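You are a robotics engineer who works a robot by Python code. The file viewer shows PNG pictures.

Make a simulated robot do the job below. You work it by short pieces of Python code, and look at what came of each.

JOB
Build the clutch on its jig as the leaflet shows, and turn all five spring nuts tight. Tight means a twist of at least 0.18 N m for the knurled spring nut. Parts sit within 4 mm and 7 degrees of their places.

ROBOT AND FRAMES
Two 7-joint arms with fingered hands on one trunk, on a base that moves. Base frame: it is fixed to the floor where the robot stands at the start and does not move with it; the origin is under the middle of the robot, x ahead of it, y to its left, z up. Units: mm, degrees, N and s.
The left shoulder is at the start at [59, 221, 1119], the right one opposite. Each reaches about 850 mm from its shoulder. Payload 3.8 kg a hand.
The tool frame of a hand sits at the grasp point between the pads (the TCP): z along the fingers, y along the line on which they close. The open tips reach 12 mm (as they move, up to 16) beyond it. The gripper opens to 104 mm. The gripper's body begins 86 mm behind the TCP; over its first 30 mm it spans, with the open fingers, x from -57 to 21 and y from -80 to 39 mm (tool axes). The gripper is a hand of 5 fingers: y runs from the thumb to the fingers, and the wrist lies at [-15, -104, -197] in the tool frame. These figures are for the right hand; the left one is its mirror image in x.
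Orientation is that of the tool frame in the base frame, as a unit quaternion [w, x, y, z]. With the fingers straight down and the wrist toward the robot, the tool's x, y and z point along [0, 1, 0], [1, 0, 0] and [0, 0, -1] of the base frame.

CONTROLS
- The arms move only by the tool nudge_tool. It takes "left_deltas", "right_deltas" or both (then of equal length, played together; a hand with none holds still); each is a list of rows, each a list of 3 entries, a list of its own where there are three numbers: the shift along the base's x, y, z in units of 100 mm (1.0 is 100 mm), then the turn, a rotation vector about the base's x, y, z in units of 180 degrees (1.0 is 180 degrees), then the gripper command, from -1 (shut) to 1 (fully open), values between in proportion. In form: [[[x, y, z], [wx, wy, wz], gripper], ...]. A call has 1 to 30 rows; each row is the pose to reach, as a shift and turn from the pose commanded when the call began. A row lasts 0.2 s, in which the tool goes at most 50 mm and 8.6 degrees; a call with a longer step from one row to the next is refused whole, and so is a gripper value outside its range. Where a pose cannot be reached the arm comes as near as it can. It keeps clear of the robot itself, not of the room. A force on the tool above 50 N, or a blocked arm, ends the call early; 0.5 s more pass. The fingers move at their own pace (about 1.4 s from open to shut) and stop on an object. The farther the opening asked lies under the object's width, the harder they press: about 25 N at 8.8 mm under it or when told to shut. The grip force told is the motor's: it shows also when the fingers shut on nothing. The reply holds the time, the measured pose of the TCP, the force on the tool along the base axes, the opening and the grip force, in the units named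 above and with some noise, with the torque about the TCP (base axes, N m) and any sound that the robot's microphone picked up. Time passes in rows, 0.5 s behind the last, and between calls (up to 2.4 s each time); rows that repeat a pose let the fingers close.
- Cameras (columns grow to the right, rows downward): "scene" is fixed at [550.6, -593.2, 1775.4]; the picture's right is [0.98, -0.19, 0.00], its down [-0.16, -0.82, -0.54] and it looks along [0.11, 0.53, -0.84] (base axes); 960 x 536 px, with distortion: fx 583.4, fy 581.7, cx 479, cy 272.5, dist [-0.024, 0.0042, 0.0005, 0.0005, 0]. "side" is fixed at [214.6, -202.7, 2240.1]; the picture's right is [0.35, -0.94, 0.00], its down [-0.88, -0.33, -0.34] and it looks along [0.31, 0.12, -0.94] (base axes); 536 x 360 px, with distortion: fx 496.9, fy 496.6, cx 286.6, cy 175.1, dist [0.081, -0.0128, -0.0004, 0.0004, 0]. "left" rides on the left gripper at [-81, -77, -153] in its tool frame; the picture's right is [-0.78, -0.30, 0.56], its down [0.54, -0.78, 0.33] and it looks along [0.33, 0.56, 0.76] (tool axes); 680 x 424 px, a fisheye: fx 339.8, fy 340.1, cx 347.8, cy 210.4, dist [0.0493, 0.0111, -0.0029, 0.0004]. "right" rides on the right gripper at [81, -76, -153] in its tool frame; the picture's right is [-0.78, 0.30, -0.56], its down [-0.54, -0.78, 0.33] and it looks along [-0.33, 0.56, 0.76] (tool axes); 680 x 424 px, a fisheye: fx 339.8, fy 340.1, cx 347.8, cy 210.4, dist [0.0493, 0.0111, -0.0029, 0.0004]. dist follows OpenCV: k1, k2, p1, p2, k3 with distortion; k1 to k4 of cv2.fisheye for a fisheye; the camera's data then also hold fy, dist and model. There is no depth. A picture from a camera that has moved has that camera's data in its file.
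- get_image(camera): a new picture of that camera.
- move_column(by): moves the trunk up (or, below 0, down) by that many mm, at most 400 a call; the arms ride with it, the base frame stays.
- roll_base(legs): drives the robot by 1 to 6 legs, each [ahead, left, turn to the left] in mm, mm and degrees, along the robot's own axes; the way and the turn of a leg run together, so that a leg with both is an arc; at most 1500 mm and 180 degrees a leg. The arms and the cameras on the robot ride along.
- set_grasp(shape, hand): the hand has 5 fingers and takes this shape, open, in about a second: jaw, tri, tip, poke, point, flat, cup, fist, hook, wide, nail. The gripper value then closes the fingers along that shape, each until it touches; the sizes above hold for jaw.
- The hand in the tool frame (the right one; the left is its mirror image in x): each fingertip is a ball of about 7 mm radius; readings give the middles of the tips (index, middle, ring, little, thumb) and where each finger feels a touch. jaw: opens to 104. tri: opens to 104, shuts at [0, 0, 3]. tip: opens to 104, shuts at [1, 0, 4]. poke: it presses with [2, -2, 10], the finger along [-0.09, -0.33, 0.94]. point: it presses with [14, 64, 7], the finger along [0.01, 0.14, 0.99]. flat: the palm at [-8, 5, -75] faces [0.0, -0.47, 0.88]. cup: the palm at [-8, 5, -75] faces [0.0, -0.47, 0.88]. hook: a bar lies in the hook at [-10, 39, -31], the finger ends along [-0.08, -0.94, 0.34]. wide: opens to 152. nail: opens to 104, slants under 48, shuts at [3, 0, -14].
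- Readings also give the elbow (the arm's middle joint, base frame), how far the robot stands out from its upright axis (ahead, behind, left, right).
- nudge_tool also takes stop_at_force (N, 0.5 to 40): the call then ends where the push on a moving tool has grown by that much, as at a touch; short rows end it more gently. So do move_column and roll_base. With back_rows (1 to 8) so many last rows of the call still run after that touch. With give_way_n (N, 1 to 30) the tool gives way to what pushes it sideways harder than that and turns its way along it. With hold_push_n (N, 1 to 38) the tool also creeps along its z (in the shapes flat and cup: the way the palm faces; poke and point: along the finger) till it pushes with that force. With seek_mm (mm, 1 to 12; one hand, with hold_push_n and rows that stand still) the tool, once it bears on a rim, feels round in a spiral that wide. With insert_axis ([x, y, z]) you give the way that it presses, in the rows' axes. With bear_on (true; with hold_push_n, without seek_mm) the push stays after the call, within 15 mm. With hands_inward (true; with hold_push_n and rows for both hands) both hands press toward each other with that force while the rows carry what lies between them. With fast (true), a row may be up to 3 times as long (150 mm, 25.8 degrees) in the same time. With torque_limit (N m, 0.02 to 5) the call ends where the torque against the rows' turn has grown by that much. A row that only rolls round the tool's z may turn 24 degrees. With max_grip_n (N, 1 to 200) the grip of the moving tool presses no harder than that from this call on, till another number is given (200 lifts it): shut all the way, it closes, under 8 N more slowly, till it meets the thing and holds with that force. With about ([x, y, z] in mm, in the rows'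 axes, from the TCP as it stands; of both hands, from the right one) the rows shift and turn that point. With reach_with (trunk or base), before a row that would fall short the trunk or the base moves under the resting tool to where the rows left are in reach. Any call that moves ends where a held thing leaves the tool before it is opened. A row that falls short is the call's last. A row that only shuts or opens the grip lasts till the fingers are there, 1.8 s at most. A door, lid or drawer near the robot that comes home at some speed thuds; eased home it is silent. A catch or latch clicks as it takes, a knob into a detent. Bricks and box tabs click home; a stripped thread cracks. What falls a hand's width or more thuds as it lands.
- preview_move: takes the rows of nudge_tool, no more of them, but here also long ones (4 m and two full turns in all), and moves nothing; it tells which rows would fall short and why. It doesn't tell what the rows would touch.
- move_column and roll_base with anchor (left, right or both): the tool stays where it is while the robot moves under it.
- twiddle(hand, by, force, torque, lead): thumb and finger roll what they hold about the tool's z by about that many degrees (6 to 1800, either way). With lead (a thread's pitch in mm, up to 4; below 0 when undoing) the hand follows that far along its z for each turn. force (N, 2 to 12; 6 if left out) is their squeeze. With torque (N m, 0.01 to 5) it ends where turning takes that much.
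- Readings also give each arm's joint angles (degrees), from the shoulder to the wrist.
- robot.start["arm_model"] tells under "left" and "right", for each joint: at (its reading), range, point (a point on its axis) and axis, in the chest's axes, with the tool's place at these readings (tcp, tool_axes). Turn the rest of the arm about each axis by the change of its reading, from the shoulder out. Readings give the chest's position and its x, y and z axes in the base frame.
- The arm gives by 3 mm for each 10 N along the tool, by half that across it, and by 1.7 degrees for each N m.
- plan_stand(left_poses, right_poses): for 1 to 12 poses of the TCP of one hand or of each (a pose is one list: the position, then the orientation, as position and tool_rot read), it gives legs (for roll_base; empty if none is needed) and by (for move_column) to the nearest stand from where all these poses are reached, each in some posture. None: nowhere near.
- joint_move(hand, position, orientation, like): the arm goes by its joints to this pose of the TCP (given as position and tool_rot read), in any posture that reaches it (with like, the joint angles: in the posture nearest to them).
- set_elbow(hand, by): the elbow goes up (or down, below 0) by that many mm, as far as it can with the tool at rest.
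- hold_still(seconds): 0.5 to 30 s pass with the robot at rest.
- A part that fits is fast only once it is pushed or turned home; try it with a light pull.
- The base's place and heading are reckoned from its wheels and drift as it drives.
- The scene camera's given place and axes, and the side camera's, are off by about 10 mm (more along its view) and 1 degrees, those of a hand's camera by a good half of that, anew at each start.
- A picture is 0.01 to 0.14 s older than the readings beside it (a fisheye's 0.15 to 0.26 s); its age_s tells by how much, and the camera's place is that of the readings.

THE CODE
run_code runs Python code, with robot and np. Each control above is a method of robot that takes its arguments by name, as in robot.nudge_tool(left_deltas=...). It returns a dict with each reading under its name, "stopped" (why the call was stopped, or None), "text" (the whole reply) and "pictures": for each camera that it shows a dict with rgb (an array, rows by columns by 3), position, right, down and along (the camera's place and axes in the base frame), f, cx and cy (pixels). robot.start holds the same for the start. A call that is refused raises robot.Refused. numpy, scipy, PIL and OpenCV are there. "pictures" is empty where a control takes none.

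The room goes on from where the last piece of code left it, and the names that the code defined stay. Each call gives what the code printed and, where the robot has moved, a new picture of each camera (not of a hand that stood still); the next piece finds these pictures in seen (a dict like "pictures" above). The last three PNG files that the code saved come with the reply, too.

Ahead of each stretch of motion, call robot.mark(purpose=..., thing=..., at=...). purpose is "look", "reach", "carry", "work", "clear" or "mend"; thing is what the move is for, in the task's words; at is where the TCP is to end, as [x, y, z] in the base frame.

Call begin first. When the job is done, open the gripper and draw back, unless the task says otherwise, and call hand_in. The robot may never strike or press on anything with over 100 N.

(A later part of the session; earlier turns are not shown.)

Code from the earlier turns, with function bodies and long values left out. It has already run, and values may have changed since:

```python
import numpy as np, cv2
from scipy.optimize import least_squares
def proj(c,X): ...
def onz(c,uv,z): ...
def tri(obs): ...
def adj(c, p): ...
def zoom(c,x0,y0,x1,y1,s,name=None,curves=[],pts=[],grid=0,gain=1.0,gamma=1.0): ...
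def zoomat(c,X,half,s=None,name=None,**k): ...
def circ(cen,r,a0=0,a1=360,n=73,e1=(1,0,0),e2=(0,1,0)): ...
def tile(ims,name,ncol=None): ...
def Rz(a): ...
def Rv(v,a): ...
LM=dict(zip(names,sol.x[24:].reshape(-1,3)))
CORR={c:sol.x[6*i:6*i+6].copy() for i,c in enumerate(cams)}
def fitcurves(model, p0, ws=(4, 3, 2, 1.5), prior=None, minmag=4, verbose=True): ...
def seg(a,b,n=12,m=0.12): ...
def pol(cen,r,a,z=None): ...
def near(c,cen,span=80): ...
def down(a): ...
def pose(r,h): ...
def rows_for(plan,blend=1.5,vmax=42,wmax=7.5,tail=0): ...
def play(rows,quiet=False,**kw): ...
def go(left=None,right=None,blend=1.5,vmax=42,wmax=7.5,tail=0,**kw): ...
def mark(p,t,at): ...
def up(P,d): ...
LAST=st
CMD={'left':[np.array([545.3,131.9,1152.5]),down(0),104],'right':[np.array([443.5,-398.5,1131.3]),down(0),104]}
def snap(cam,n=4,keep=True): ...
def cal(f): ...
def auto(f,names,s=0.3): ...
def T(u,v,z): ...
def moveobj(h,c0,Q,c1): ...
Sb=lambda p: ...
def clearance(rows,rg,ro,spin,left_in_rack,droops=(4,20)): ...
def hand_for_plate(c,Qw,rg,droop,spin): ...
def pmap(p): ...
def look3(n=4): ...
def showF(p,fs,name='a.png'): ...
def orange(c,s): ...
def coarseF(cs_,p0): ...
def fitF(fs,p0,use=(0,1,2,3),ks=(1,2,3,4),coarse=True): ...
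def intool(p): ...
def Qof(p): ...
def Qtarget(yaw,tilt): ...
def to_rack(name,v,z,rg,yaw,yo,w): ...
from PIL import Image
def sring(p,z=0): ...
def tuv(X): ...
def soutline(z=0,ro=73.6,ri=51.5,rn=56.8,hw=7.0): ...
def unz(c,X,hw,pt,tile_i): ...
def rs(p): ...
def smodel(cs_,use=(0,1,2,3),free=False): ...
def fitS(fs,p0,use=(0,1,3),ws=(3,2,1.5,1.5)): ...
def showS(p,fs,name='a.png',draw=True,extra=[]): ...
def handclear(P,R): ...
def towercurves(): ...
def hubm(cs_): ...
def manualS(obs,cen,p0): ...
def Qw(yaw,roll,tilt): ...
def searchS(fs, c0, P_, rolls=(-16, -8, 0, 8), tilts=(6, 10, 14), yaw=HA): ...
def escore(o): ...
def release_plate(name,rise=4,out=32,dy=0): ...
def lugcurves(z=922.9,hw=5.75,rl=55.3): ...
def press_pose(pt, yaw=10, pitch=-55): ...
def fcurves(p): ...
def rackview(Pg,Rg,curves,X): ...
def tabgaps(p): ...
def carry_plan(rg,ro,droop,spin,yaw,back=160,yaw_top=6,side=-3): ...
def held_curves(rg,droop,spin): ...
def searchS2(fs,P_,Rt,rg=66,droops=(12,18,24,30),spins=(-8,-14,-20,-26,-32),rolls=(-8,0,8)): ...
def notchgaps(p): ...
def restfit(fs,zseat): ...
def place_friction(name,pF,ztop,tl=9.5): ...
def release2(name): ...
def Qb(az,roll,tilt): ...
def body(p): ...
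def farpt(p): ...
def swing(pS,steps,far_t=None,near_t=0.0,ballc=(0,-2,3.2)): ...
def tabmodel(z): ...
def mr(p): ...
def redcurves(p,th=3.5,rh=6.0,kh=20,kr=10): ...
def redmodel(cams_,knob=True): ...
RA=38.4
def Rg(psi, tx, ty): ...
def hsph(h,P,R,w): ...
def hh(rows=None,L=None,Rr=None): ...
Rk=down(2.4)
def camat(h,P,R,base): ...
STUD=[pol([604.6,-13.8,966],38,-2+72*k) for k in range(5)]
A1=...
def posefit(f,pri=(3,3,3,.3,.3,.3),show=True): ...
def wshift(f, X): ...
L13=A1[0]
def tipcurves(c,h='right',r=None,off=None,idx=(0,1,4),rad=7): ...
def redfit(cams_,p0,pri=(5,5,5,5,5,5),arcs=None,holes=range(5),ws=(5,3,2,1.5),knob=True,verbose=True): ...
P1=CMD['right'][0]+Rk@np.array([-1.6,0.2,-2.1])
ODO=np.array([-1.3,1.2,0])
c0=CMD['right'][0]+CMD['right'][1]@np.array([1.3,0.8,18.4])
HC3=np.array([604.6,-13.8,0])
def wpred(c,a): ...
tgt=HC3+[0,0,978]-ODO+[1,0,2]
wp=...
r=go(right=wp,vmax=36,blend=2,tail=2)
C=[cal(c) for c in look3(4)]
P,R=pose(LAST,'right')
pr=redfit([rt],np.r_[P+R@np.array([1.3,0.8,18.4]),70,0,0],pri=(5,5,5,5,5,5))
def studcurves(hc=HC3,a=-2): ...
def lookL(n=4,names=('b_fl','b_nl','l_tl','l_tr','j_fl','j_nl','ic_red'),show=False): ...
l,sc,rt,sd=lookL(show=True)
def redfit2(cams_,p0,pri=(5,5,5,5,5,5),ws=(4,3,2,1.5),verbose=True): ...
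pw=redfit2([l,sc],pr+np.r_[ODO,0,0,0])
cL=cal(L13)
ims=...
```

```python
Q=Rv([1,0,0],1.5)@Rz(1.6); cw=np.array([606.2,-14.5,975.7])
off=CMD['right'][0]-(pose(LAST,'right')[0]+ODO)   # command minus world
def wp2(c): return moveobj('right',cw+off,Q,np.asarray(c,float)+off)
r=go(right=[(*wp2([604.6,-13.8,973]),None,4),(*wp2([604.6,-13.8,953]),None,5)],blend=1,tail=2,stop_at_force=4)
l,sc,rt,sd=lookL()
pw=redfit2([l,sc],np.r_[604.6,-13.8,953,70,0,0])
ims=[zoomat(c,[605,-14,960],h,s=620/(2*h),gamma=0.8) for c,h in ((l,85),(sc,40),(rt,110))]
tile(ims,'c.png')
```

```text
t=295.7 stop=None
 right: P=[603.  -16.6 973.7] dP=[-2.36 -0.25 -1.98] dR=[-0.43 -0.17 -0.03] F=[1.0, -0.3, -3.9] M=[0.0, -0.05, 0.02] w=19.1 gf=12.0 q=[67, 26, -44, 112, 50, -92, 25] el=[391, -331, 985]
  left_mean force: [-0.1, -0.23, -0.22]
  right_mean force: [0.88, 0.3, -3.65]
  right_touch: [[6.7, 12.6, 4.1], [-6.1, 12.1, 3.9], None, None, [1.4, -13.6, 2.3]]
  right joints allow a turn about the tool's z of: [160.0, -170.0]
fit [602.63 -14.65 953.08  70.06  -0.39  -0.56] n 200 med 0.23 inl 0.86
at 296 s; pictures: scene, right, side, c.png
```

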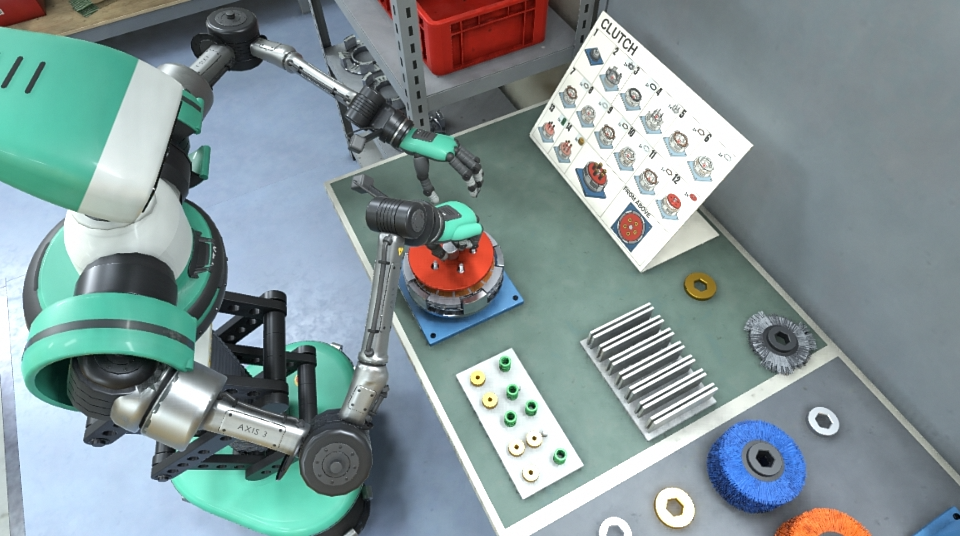

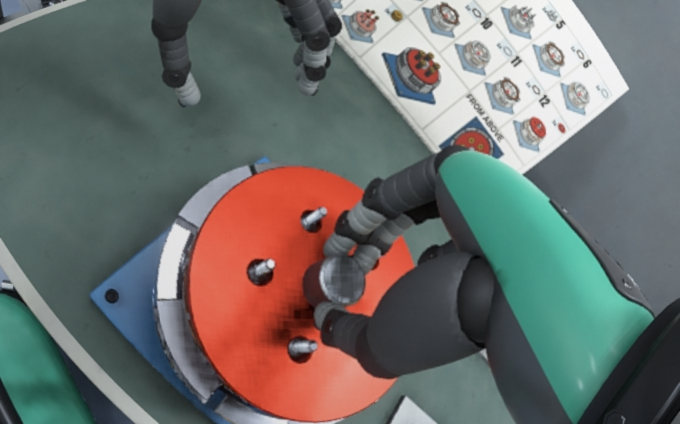

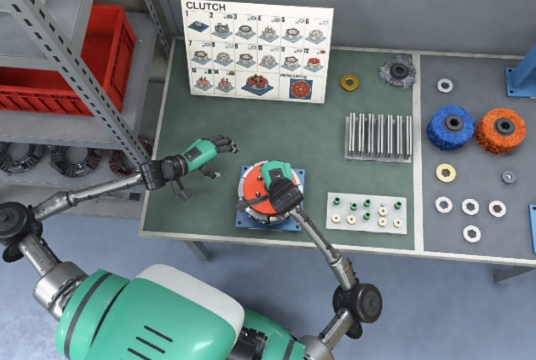

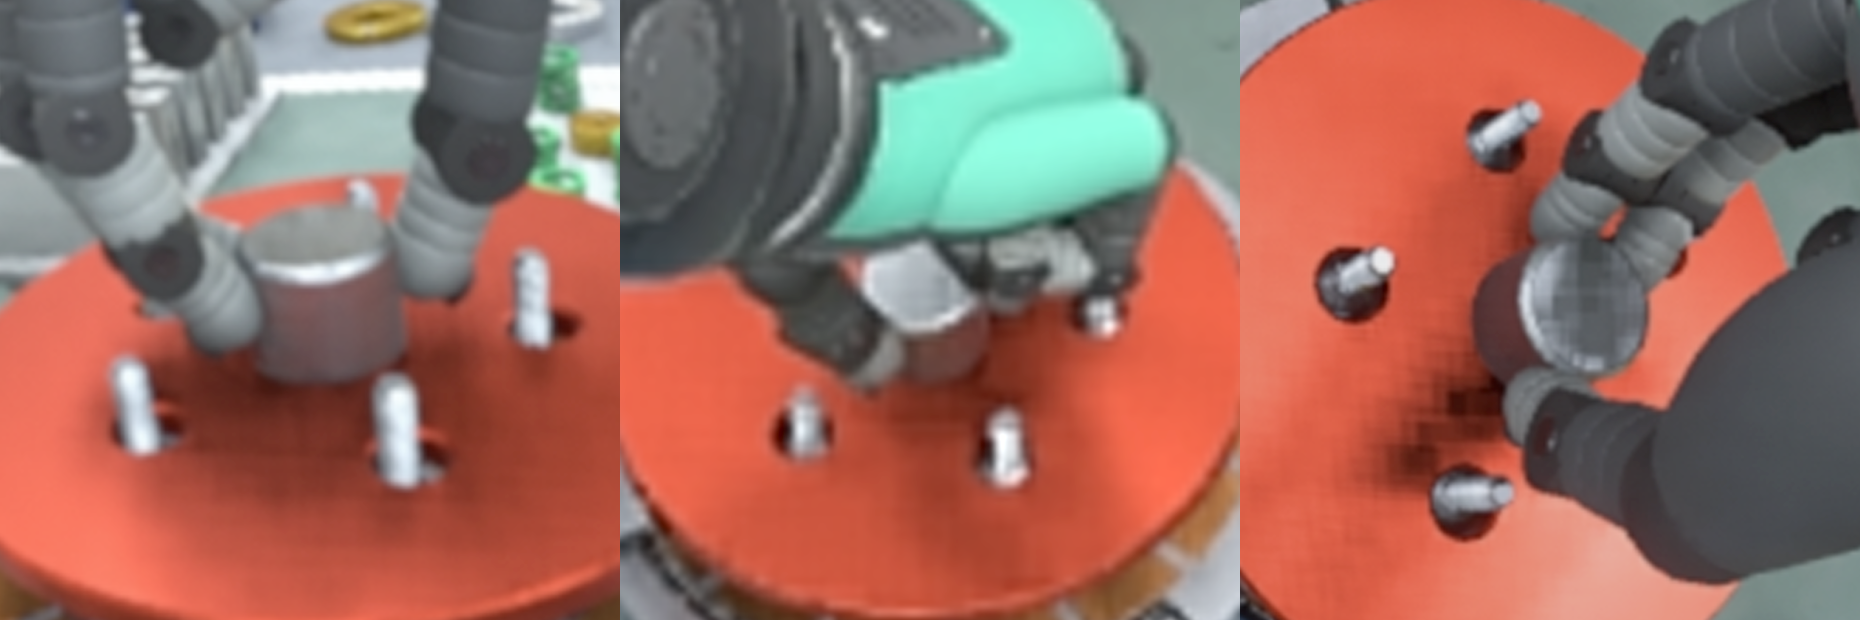

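```python
P1=CMD['right'][0]+[1.9,0.8,0]
r=go(right=[(up(P1,-1),None,None,2),(up(P1,-23),None,None,4)],blend=1,tail=2,stop_at_force=4)
l,sc,rt,sd=lookL()
P,R=pose(LAST,'right')
pw=redfit2([l,sc],np.r_[604.6,-13.8,P[2]-20,70,0,0])
ims=[zoomat(c,[605,-14,950],h,s=620/(2*h),gamma=0.8) for c,h in ((l,95),(sc,45),(rt,110))]
tile(ims,'c.png')
```

```text
t=298.1 stop=stopped in row 10 (right hand): the force on the tool changed by as much as was asked; the commanded pose now lies on the row's line, as far along as the tool got
 right: P=[607.2 -14.4 953.6] dP=[-0.06  1.15  0.92] dR=[-0.52  0.14  0.08] F=[-0.4, 0.6, -3.8] M=[-0.03, 0.1, 0.05] w=18.8 gf=12.2 q=[65, 26, -44, 111, 49, -90, 24] el=[382, -329, 978]
  left_mean force: [0.25, -0.28, -0.3]
  right_mean force: [1.71, 0.54, -0.01]
  right_touch: [[7.0, 12.6, 3.7], [-6.7, 10.6, 2.6], None, None, [1.2, -14.1, 3.1]]
  right joints allow a turn about the tool's z of: [160.0, -180.0]
  stopped in row 10 (right hand): the force on the tool changed by as much as was asked; the commanded pose now lies on the row's line, as far along as the tool got
fit [605.48 -13.59 932.54  69.48   0.52   0.6 ] n 180 med 0.16 inl 0.84
at 298 s; pictures: scene, right, side, c.png
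```

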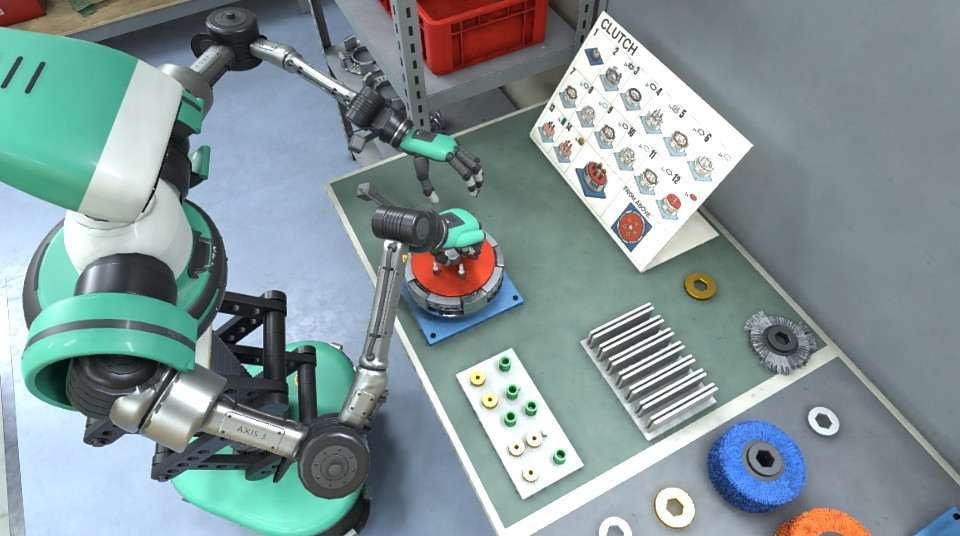

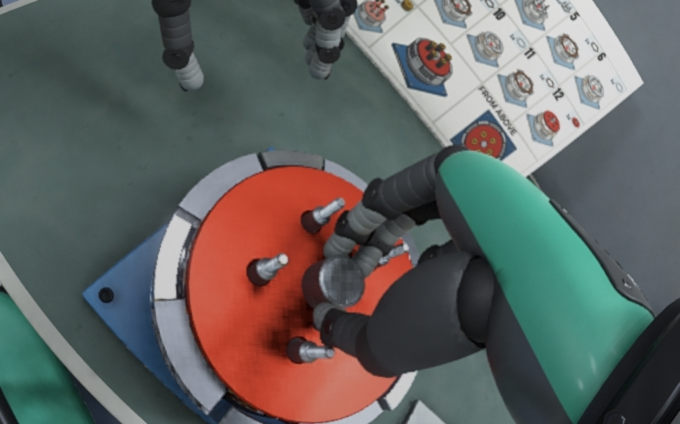

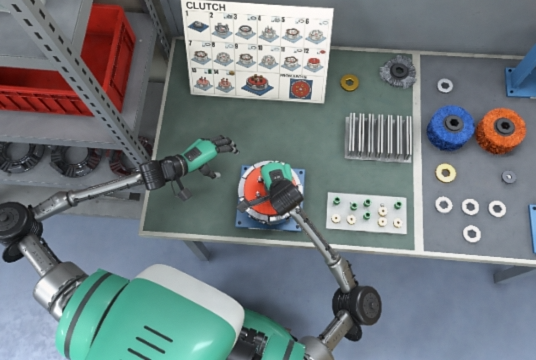

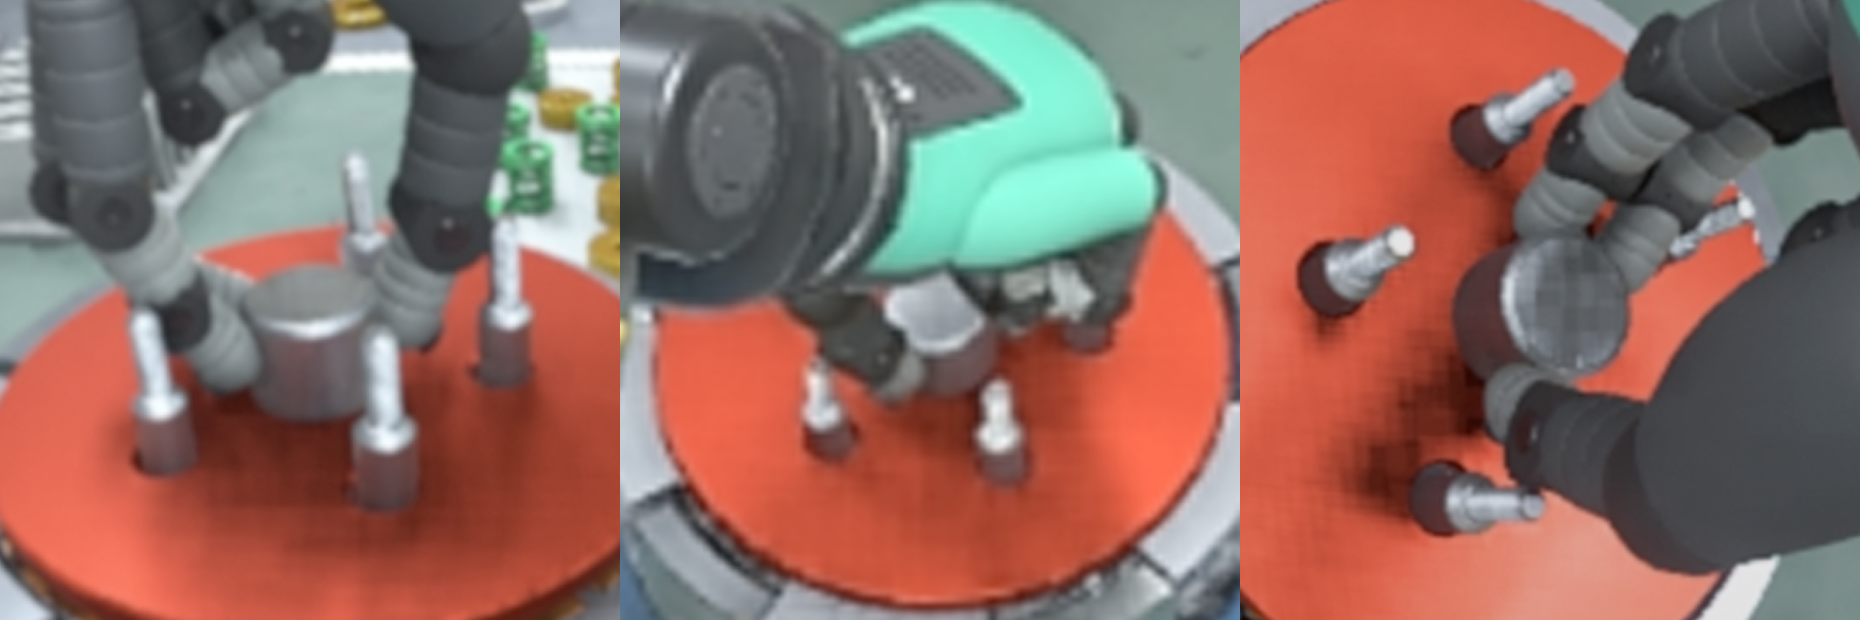

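```python
sc=cal(snap('scene',8,False)); sd=cal(snap('side',8,False))
a=zoom(sc,450,340,590,500,6.5,grid=10,gamma=1.1)
r1c=cal(A1[1]); b=zoom(r1c,340,370,500,424,6,grid=10)
c_=zoom(l,570,40,680,150,6,grid=10,gamma=1.2)
Image.fromarray(a).save('a.png'); tile([b,c_],'b.png',1)
```

```text
at 298 s; pictures: a.png, b.png
```

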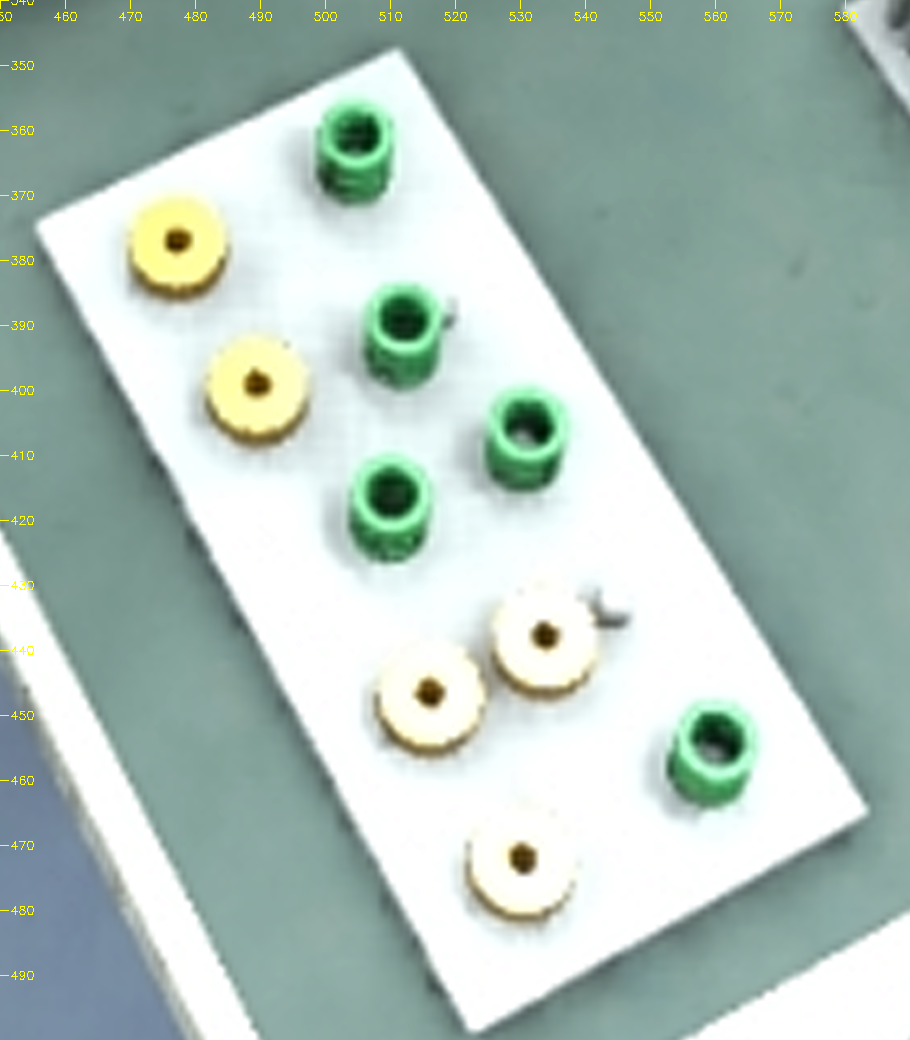

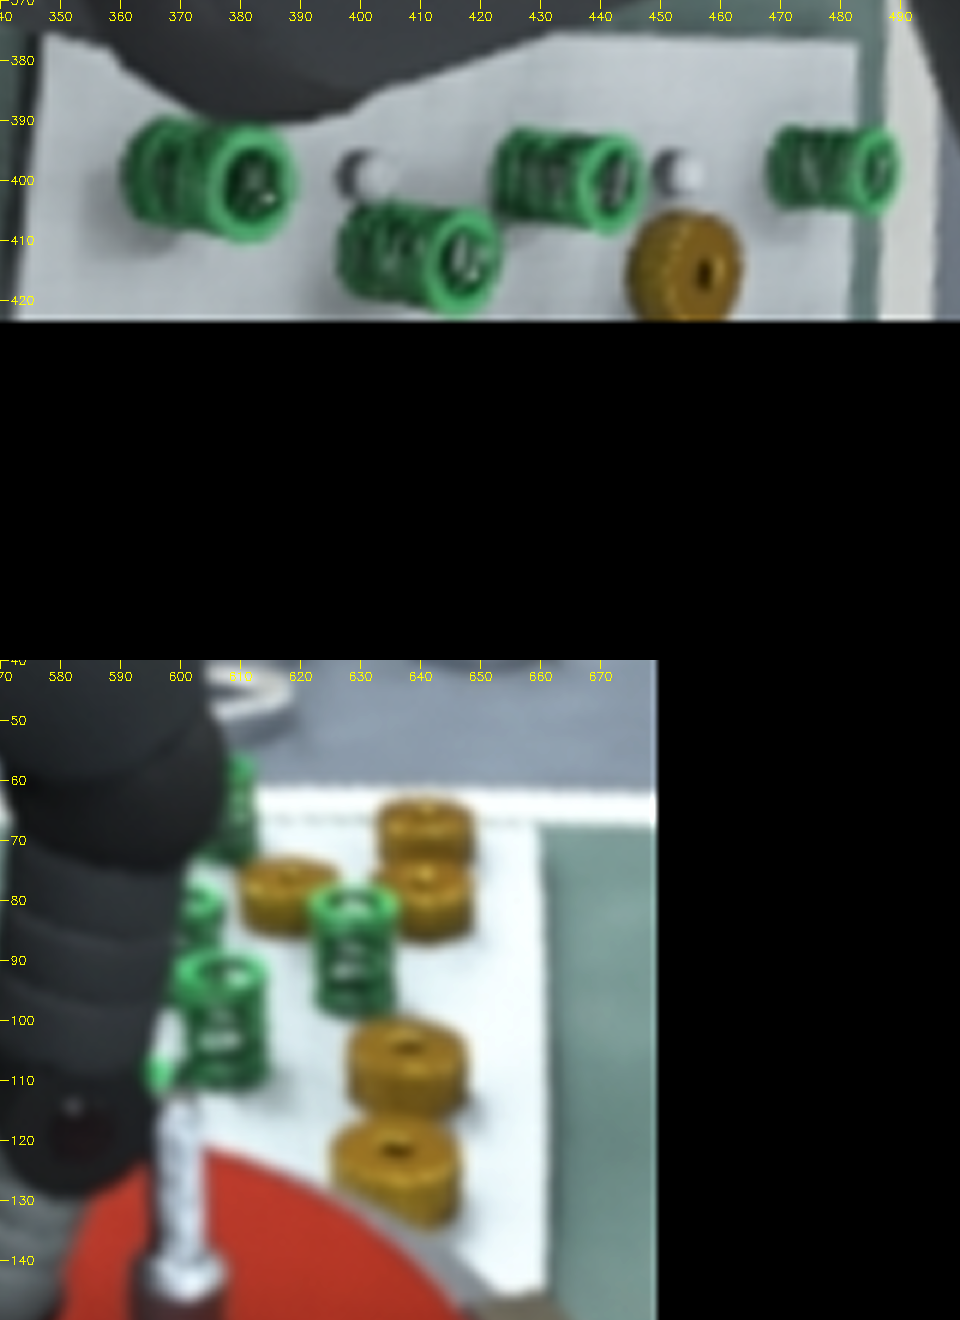

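```python
def S_(x,y): return np.array([450+x/6.5,340+y/6.5])
def R_(x,y): return np.array([340+x/6,370+y/6])
def L_(x,y): return np.array([570+x/6,40+(y-660)/6])
obs=[[(sc,S_(355,133)),(r1c,R_(252,186))],[(sc,S_(404,319)),(r1c,R_(463,262)),(l,L_(222,973))],[(sc,S_(529,422)),(r1c,R_(618,184))],[(sc,S_(391,493)),(l,L_(353,903))],[(sc,S_(716,740)),(r1c,R_(876,172))]]
SP=[]
for o in obs:
    X,e=tri(o); print(X,e); SP.append(X)
SP=np.array(SP)
def spmodel(p):
    o=[]
    for k in range(5):
        c=[p[2*k],p[2*k+1],p[10]]
        for cam in (sc,):
            a0,a1=near(cam,c,85)
            o.append((cam,circ(c,p[11],a0+170,a1+190,14),{'chw':[1,0,0]})); o.append((cam,circ(c,p[12],0,360,16),{'chw':[0,1,0]}))
            o.append((cam,circ([c[0],c[1],854],p[11],a0,a1,12),{'chw':[1,0,0]}))
    return o
p=fitcurves(spmodel,np.r_[SP[:,:2].ravel(),877,8.5,5.8],ws=(2,1.5,1))
cur=[(m[1],0) for m in spmodel(p)]
NU=np.array([LM['n%d'%k] for k in range(1,6)])
for n in NU: cur+=[(circ(n,12),1),(circ(up(n,-12),12),2),(circ(n,3),1)]
a=zoom(sc,450,340,590,500,6.5,grid=10,gamma=1.3,curves=cur); 
tile([a,zoom(l,570,40,680,150,8,grid=10,gamma=1.2,curves=cur)],'a.png')
print(tuv(SP),tuv(NU))
```

```text
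[ 659.36 -197.93  878.79] [-0.16  0.04  0.03 -0.09]
[ 660.7  -249.78  877.71] [-0.02  0.08 -0.26 -0.31  0.31 -0.32]
[ 684.35 -282.87  879.83] [-0.15  0.05  0.03 -0.11]
[ 647.6  -293.04  877.69] [ 0.02 -0.01  0.02  0.  ]
[ 708.76 -367.25  878.59] [-0.16  0.06  0.04 -0.14]
fit [ 658.88 -201.31  659.57 -252.78  683.15 -285.49  646.75 -296.24  707.8  -369.29  886.56    6.47    5.88] n 206 med 0.13 inl 0.92
[[   0.25 -191.84  878.79]
 [ -13.16 -241.95  877.71]
 [   0.14 -280.39  879.83]
 [ -37.98 -279.72  877.69]
 [  -0.36 -368.22  878.59]] [[ -51.55 -192.07  866.6 ]
 [ -51.71 -235.97  866.66]
 [ -20.24 -325.11  866.64]
 [ -51.73 -324.24  866.54]
 [ -51.86 -368.36  866.56]]
at 298 s; pictures: a.png
```

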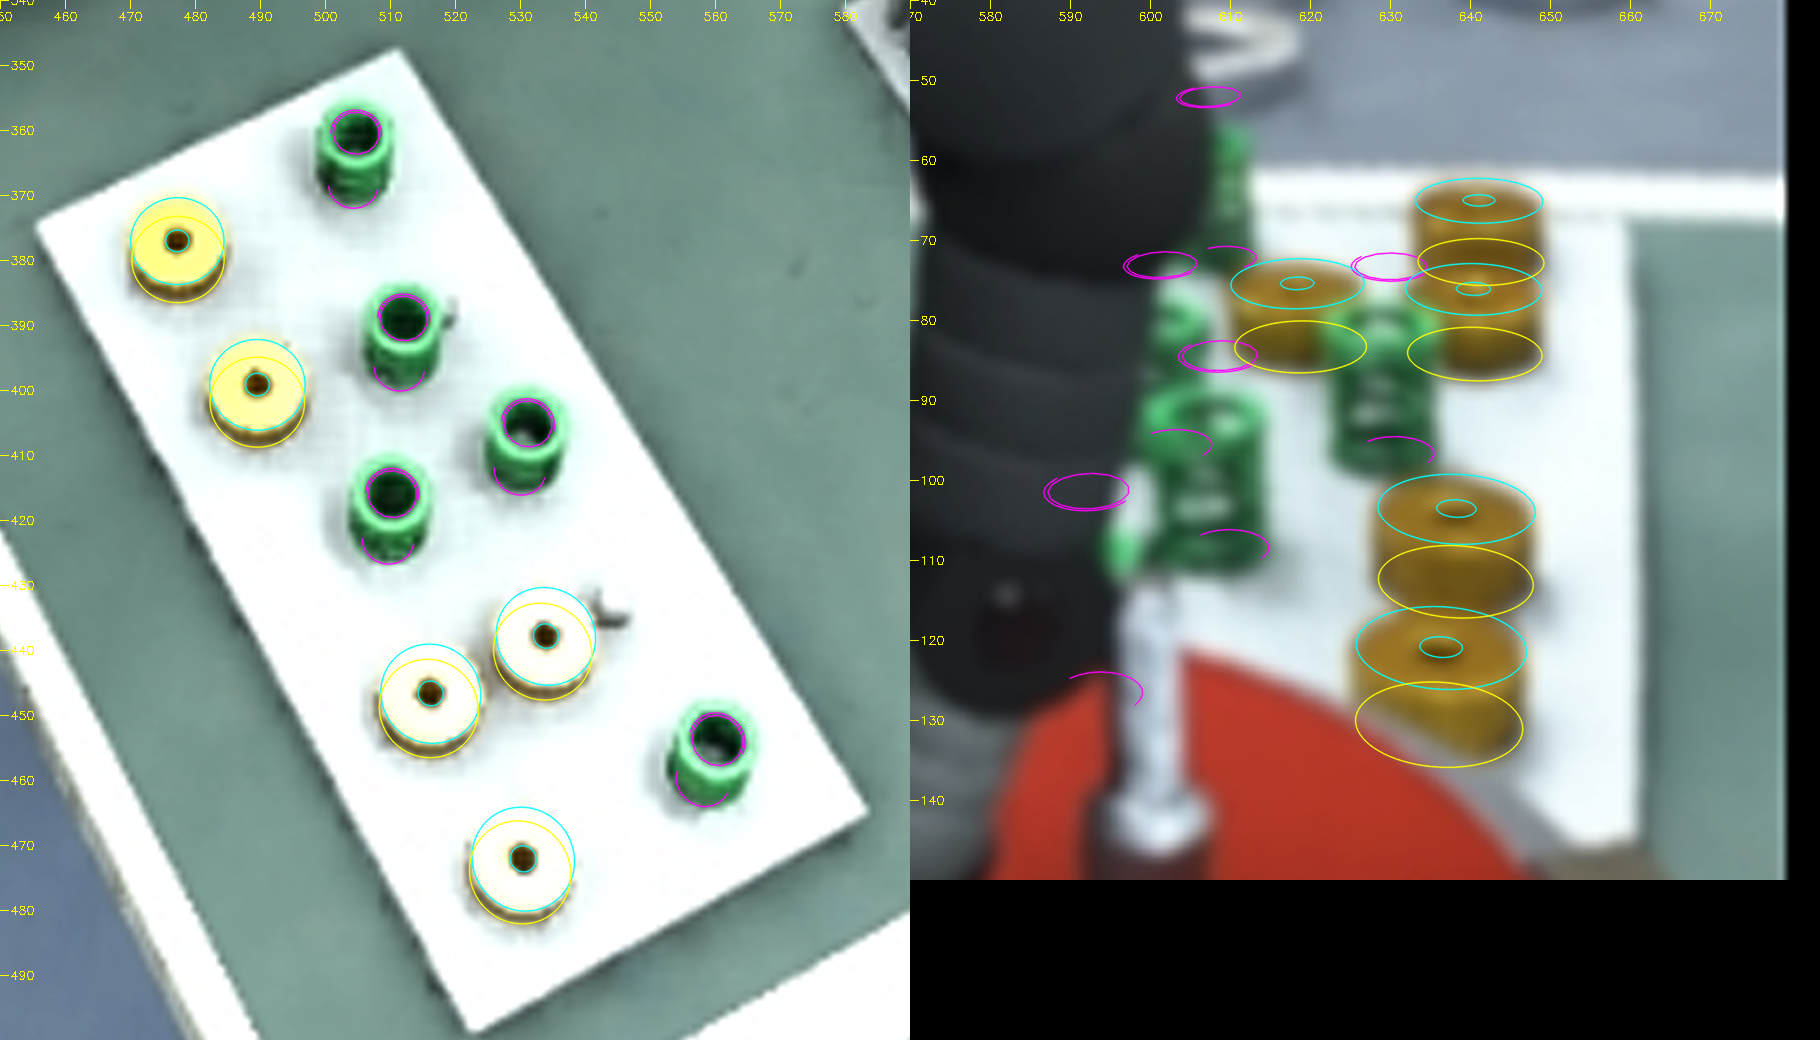

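```python
SP=np.array([onz(sc,o[0][1][None],878.3)[0] for o in obs]); print(SP)
PEG=np.array([T(0,-236,864),T(0,-324,864)]); print(PEG)
def fsph(w,shp='tri'):
    y=w/2+7; F=np.array([[y,4,7.3],[y+7,-3,7.7],[y+13,-11,8],[y+24,-22,8.5],[y+33,-33,9]])
    o=[[x,*f] for x in ((9,-9) if shp=='tri' else (1,)) for f in F]
    o+=[[0,-y-.5,2.7,8],[0,-y-4,10,3],[0,-y-4,-8,9],[0,-y-10,-22,11]]
    return np.array(o,float)
def cylclear(P,R,w,cyl,shp='tri'):
    S=fsph(w,shp); X=S[:,:3]@R.T+P; m=99
    for c,r_ in cyl:
        dr=np.hypot(X[:,0]-c[0],X[:,1]-c[1])-r_; dz=X[:,2]-c[2]
        d=np.where((dr>0)&(dz>0),np.hypot(dr,dz),np.maximum(dr,dz))-S[:,3]; m=min(m,d.min())
    return m
for order in ([0,1,2,3,4],[0,1,3,2,4]):
  print(order)
  for i,k in enumerate(order):
    cyl=[(SP[j],9.2) for j in order[i+1:]]+[(n,12.5) for n in NU]+[(p_,4.5) for p_ in PEG]
    print(k,{y:round(cylclear(up(SP[k],-2),down(y),30,cyl)) for y in range(-30,100,10)})
```

```text
[[ 659.69 -197.69  878.3 ]
 [ 660.69 -249.88  878.3 ]
 [ 684.84 -282.3   878.3 ]
 [ 647.5  -293.26  878.3 ]
 [ 709.08 -367.13  878.3 ]]
[[ 671.63 -240.35  864.  ]
 [ 696.57 -324.74  864.  ]]
[0, 1, 2, 3, 4]
0 {-30: 14, -20: 17, -10: 14, 0: 12, 10: 11, 20: 11, 30: 12, 40: 13, 50: 16, 60: 15, 70: 12, 80: 10, 90: 9}
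1 {-30: -6, -20: -3, -10: 1, 0: -2, 10: -2, 20: -1, 30: 2, 40: 4, 50: 3, 60: 2, 70: 2, 80: 3, 90: 4}
2 {-30: 11, -20: 7, -10: 3, 0: 0, 10: -2, 20: -2, 30: -1, 40: 2, 50: 6, 60: 10, 70: 9, 80: 8, 90: 9}
3 {-30: 6, -20: 7, -10: 9, 0: 11, 10: 15, 20: 19, 30: 20, 40: 17, 50: 13, 60: 10, 70: 7, 80: 6, 90: 5}
4 {-30: 8, -20: 11, -10: 14, 0: 12, 10: 10, 20: 10, 30: 11, 40: 13, 50: 16, 60: 14, 70: 12, 80: 10, 90: 8}
[0, 1, 3, 2, 4]
0 {-30: 14, -20: 17, -10: 14, 0: 12, 10: 11, 20: 11, 30: 12, 40: 13, 50: 16, 60: 15, 70: 12, 80: 10, 90: 9}
1 {-30: -6, -20: -3, -10: 1, 0: -2, 10: -2, 20: -1, 30: 2, 40: 4, 50: 3, 60: 2, 70: 2, 80: 3, 90: 4}
3 {-30: 2, -20: -3, -10: -6, 0: -7, 10: -6, 20: -5, 30: -7, 40: -7, 50: -4, 60: 1, 70: 6, 80: 6, 90: 5}
2 {-30: 14, -20: 17, -10: 20, 0: 24, 10: 28, 20: 24, 30: 20, 40: 17, 50: 13, 60: 11, 70: 9, 80: 8, 90: 9}
4 {-30: 8, -20: 11, -10: 14, 0: 12, 10: 10, 20: 10, 30: 11, 40: 13, 50: 16, 60: 14, 70: 12, 80: 10, 90: 8}
at 298 s; pictures: none, as the robot has not moved
```

```python
ODO=np.array([-1.2,0.6,0])
P0,R0=CMD['right'][:2]
mark('clear','red pressure plate',up(P0,35))
P1=P0+2.5*R0[:,1]+[0,0,1.5]
r=play({'right':[(P0+1.5*R0[:,1]+[0,0,.7],R0,24),(P1,R0,28),(P1,R0,28),(up(P1,6),R0,28),(up(P1,18),R0,29),(up(P1,36),R0,30)]})
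print(r['right_fingertips'])
if not r['stopped']:
    Rs=down(34); Ps=up(SP[0],-2)-ODO-2*Rs[:,1]+[0.7,0,2]
    mark('reach','first spring',Ps)
    r=go(right=[([632,-100,990],None,32),(up(Ps,55)+[0,5,0],Rs,32),(up(Ps,22),Rs,32),(Ps,Rs,32,18)],tail=2)
    l,sc,rt,sd=lookL()
    pw=redfit2([l,sc,sd],np.r_[604.6,-13.8,930,70,0,0])
    ims=[zoomat(l,[605,-14,940],125,s=620/250,gamma=0.9),zoomat(sc,SP[0],30,s=620/60,curves=tipcurves(sc)),zoomat(rt,SP[0],80,s=620/160,curves=tipcurves(rt,off=np.zeros(3))+[(circ(SP[0]-ODO,9),0),(circ(SP[0]-ODO,6),0),(circ(up(SP[0],-24)-ODO,9),0)])]
    tile(ims,'c.png')
```

```text
t=299.8 stop=None
 right: P=[607.9 -14.8 992.8] dP=[-1.35 -1.84  1.68] dR=[ 0.05 -0.15 -0.1 ] F=[0.6, -0.4, 0.0] M=[0.0, -0.02, 0.0] w=29.4 gf=0.0 q=[70, 24, -43, 109, 52, -94, 25] el=[398, -323, 996]
  right joints allow a turn about the tool's z of: [170.0, -130.0]
[[9.0, 21.8, 4.6], [-9.3, 21.4, 4.1], [-25.2, -7.3, -58.5], [-36.3, -7.5, -65.8], [0.6, -22.9, 3.0]]
t=302.1 stop=None
 right: P=[ 661.7 -201.8  877.2] dP=[ 1.77 -2.39 -1.1 ] dR=[-0.01 -0.26 -0.1 ] F=[-0.7, 0.5, 0.4] M=[-0.02, 0.02, 0.04] w=31.9 gf=0.0 q=[49, 45, -30, 102, 60, -76, -1] el=[307, -415, 963]
  left_mean force: [-0.31, 0.39, -0.36]
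  right_mean force: [0.58, 0.06, -0.2]
  right joints allow a turn about the tool's z of: [180.0, -150.0]
fit [605.44 -13.44 931.23  69.41  -0.09  -0.33] n 386 med 0.17 inl 0.94
at 302 s; pictures: scene, right, side, c.png
```

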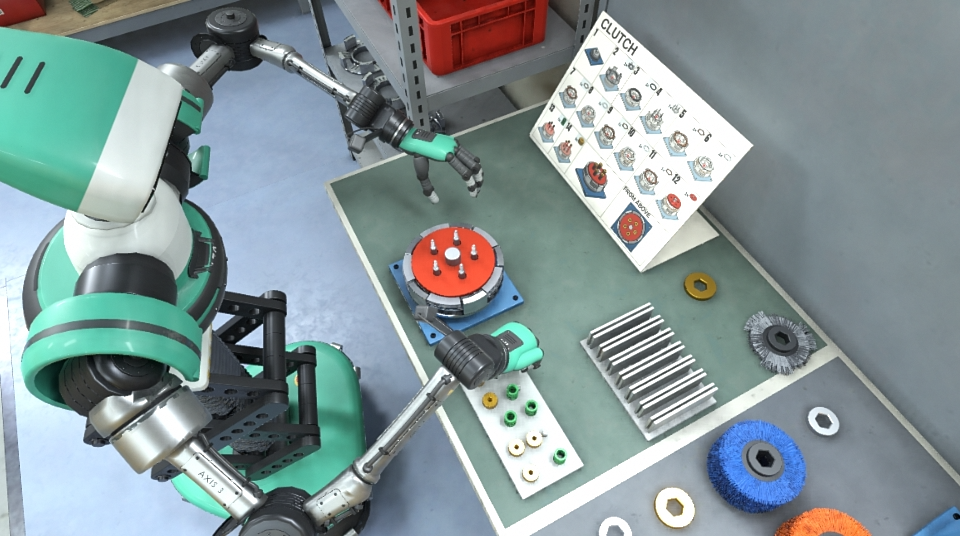

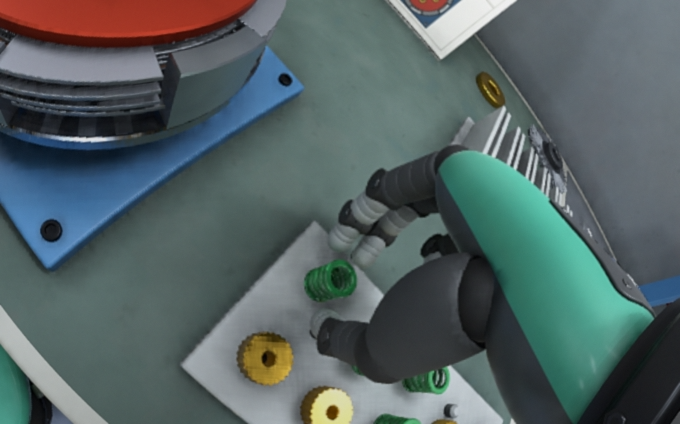

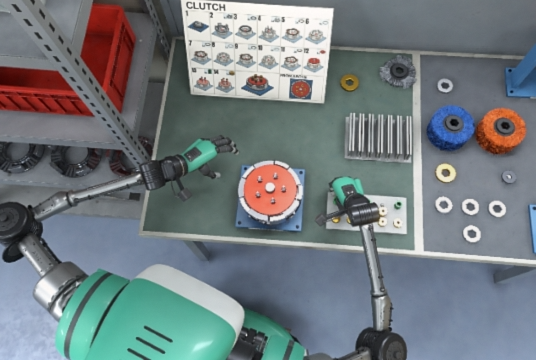

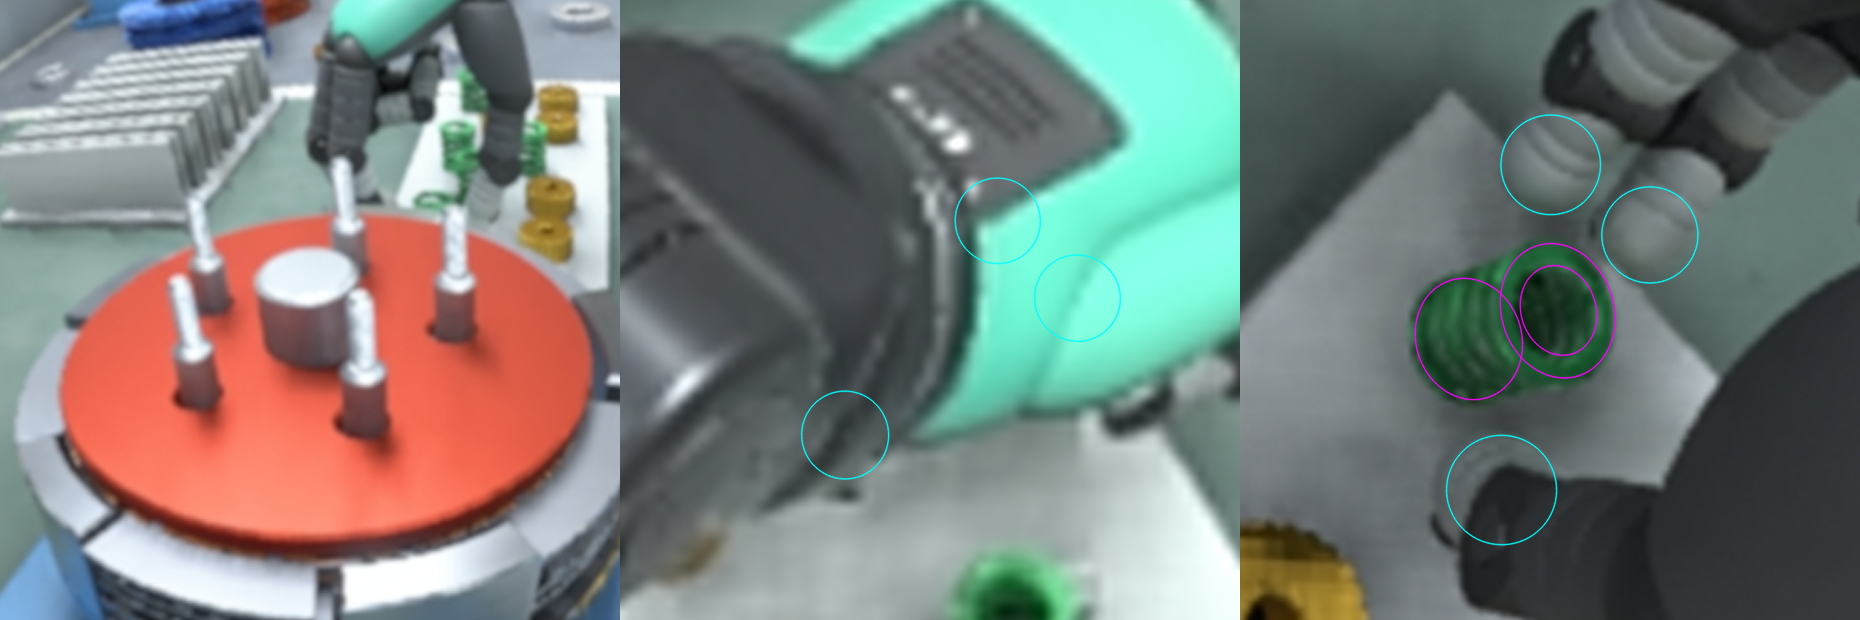

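```python
RS_O,RS_I,HS=9.2,6.0,24.0
def springcurves(p,c=None):
    W=pmap([p[0],p[1],p[2],0,p[3],p[4]])
    o=[W(circ([0,0,0],RS_O,n=37)),W(circ([0,0,0],RS_I,n=29)),W(circ([0,0,-HS],RS_O,n=37))]
    return [(x,0) for x in o]
def springfit(cams_,p0,pri=(3,3,1,3,3),ws=(4,3,2,1.5),verbose=True):
    def m(p):
        W=pmap([p[0],p[1],p[2],0,p[3],p[4]]); o=[]
        for c in cams_:
            a0,a1=near(c,p0[:3],90); g={'chw':[-1,1,0],'minmag':3}
            o.append((c,W(circ([0,0,-0.7],RS_O,a0+180,a1+180,16)),g))
            o.append((c,W(circ([0,0,-HS+0.7],RS_O,a0,a1,16)),g))
            for a in (a0,a1): o.append((c,W(seg(pol([0,0,0],RS_O,a),pol([0,0,-HS],RS_O,a),10)),g))
            o.append((c,W(circ([0,0,-0.7],RS_I,a0,a1,14)),{'chw':[0,1,0],'minmag':3}))
        return o
    return fitcurves(m,p0,ws=ws,prior=pri,verbose=verbose)
P,R=pose(LAST,'right')
ps=springfit([rt],np.r_[SP[0]-ODO,0,0],pri=(3,3,1,.1,.1)); st=R.T@(ps[:3]-P); print('spring top in tool',st)
im1=zoomat(rt,ps[:3],50,s=7,curves=springcurves(ps),gamma=0.8)
P1=CMD['right'][0]+R@(st-np.array([0.2,1.5,-2]))
r=play({'right':[(P1,Rs,28),(P1,Rs,22),(P1,Rs,6),(P1,Rs,6)]},max_grip_n=6)
print(r['right_fingertips'])
if 9<r['right_width']<20:
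    mark('carry','first spring',up(STUD[0],-8))
    r=go(right=[(up(P1,18),None,None,10)],blend=1,tail=1)
    rt=cal(snap('right',4,False)); P,R=pose(LAST,'right')
    ps=springfit([rt],np.r_[P+R@np.array([0.2,1.5,-2]),0,0],pri=(3,3,1,5,5)); st=R.T@(ps[:3]-P); print('spring top in tool',st,r['right_fingertips'])
    tile([im1,zoomat(rt,ps[:3],50,s=7,curves=springcurves(ps),gamma=0.8)],'c.png')
```

```text
fit [ 657.57 -197.68  882.6    -0.04   -0.  ] n 65 med 0.2 inl 0.94
spring top in tool [ 5.71 -1.11 -5.42]
t=304.3 stop=None
 right: P=[ 655.  -197.9  882.8] dP=[ 0.33 -1.61  1.1 ] dR=[-0.01 -0.26 -0.1 ] F=[1.3, -0.4, 0.5] M=[0.0, -0.01, -0.02] w=16.3 gf=4.7 q=[49, 45, -30, 104, 59, -76, 0] el=[306, -418, 963]
  left_mean force: [-0.12, -0.19, -0.04]
  right_mean force: [0.42, 0.42, 0.3]
  right_touch: [[4.1, 8.2, 3.2], [-6.7, 9.4, 3.9], None, None, [-0.7, -8.0, 1.9]]
  right joints allow a turn about the tool's z of: [80.0, -160.0]
[[7.8, 11.6, 3.2], [-9.1, 14.3, 3.7], [-25.1, -7.6, -60.9], [-36.8, -7.7, -66.9], [0.3, -15.0, 1.7]]
t=305.4 stop=None
 right: P=[ 654.3 -198.5  899.1] dP=[-0.37 -2.21 -0.6 ] dR=[-0.01 -0.26 -0.1 ] F=[-0.4, -0.4, -1.3] M=[0.0, -0.04, -0.02] w=16.3 gf=4.2 q=[51, 45, -29, 104, 60, -78, 0] el=[312, -417, 969]
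  right_touch: [[3.8, 8.2, 4.3], [-6.0, 8.6, 3.4], None, None, [-0.8, -9.7, 1.9]]
  right joints allow a turn about the tool's z of: [170.0, -160.0]
fit [ 654.89 -199.51  901.51    1.01    0.47] n 53 med 0.21 inl 0.85
spring top in tool [-1.17 -0.07 -2.41] [[7.8, 11.6, 3.2], [-9.1, 14.3, 3.7], [-25.6, -6.3, -61.8], [-36.7, -6.1, -67.7], [0.3, -15.0, 1.7]]
at 305 s; pictures: scene, right, side, c.png
```

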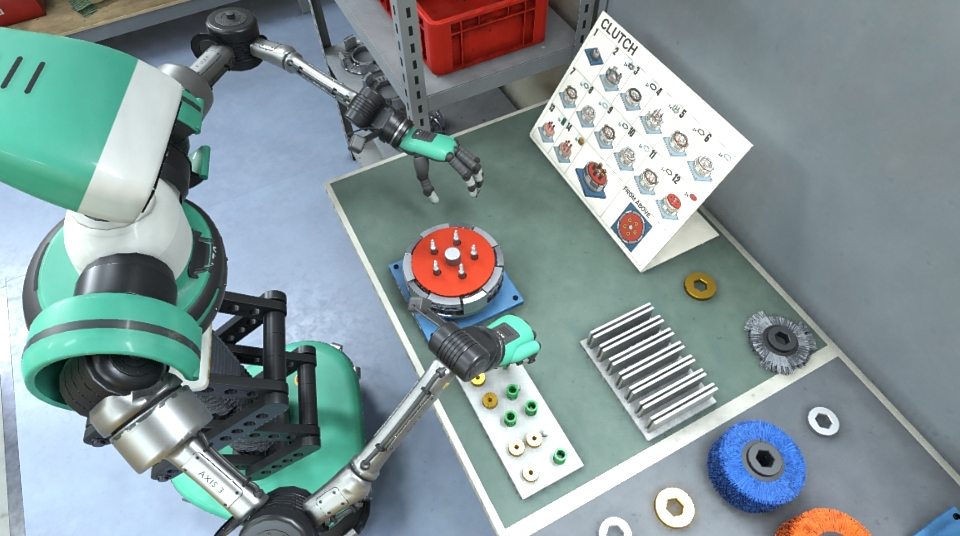

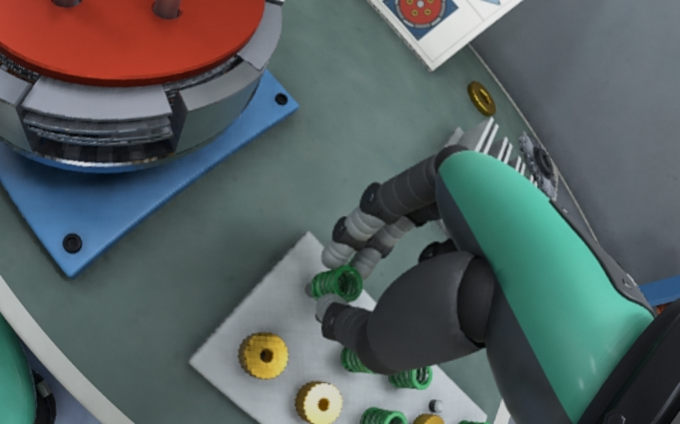

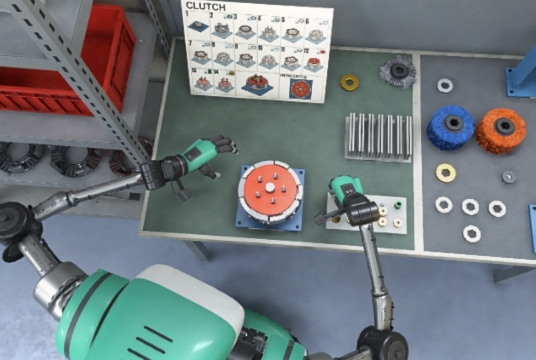

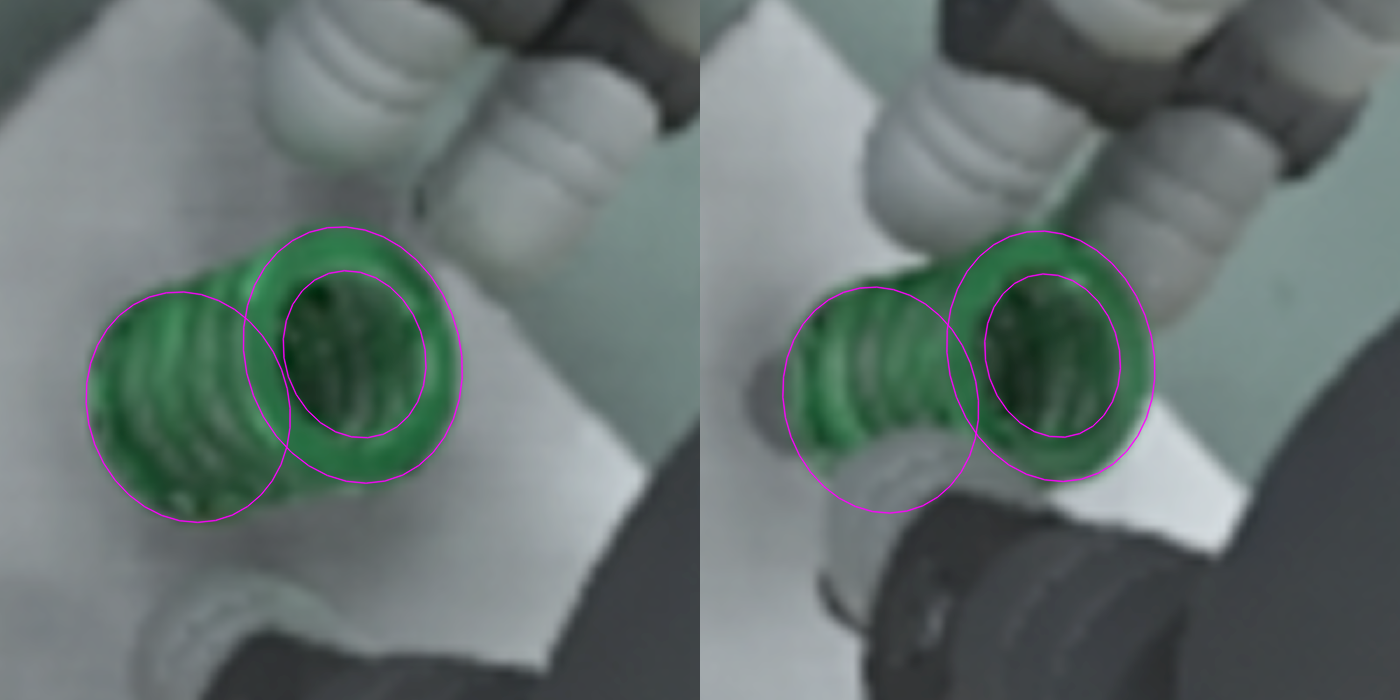

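```python
l,sc,rt,sd=lookL(6)
def shifted(c,d):
    q=dict(c); q['position']=c['position']+d; return q
rw=shifted(rt,ODO)
ims=[zoomat(l,ps[:3]+[0,0,-10],35,s=10,curves=springcurves(ps+np.r_[ODO,0,0])+tipcurves(l),gamma=1.1),zoomat(l,ps[:3]+[0,0,-10],35,s=10,gamma=1.1)]
tile(ims,'c.png')
```

```text
at 305 s; pictures: c.png
```

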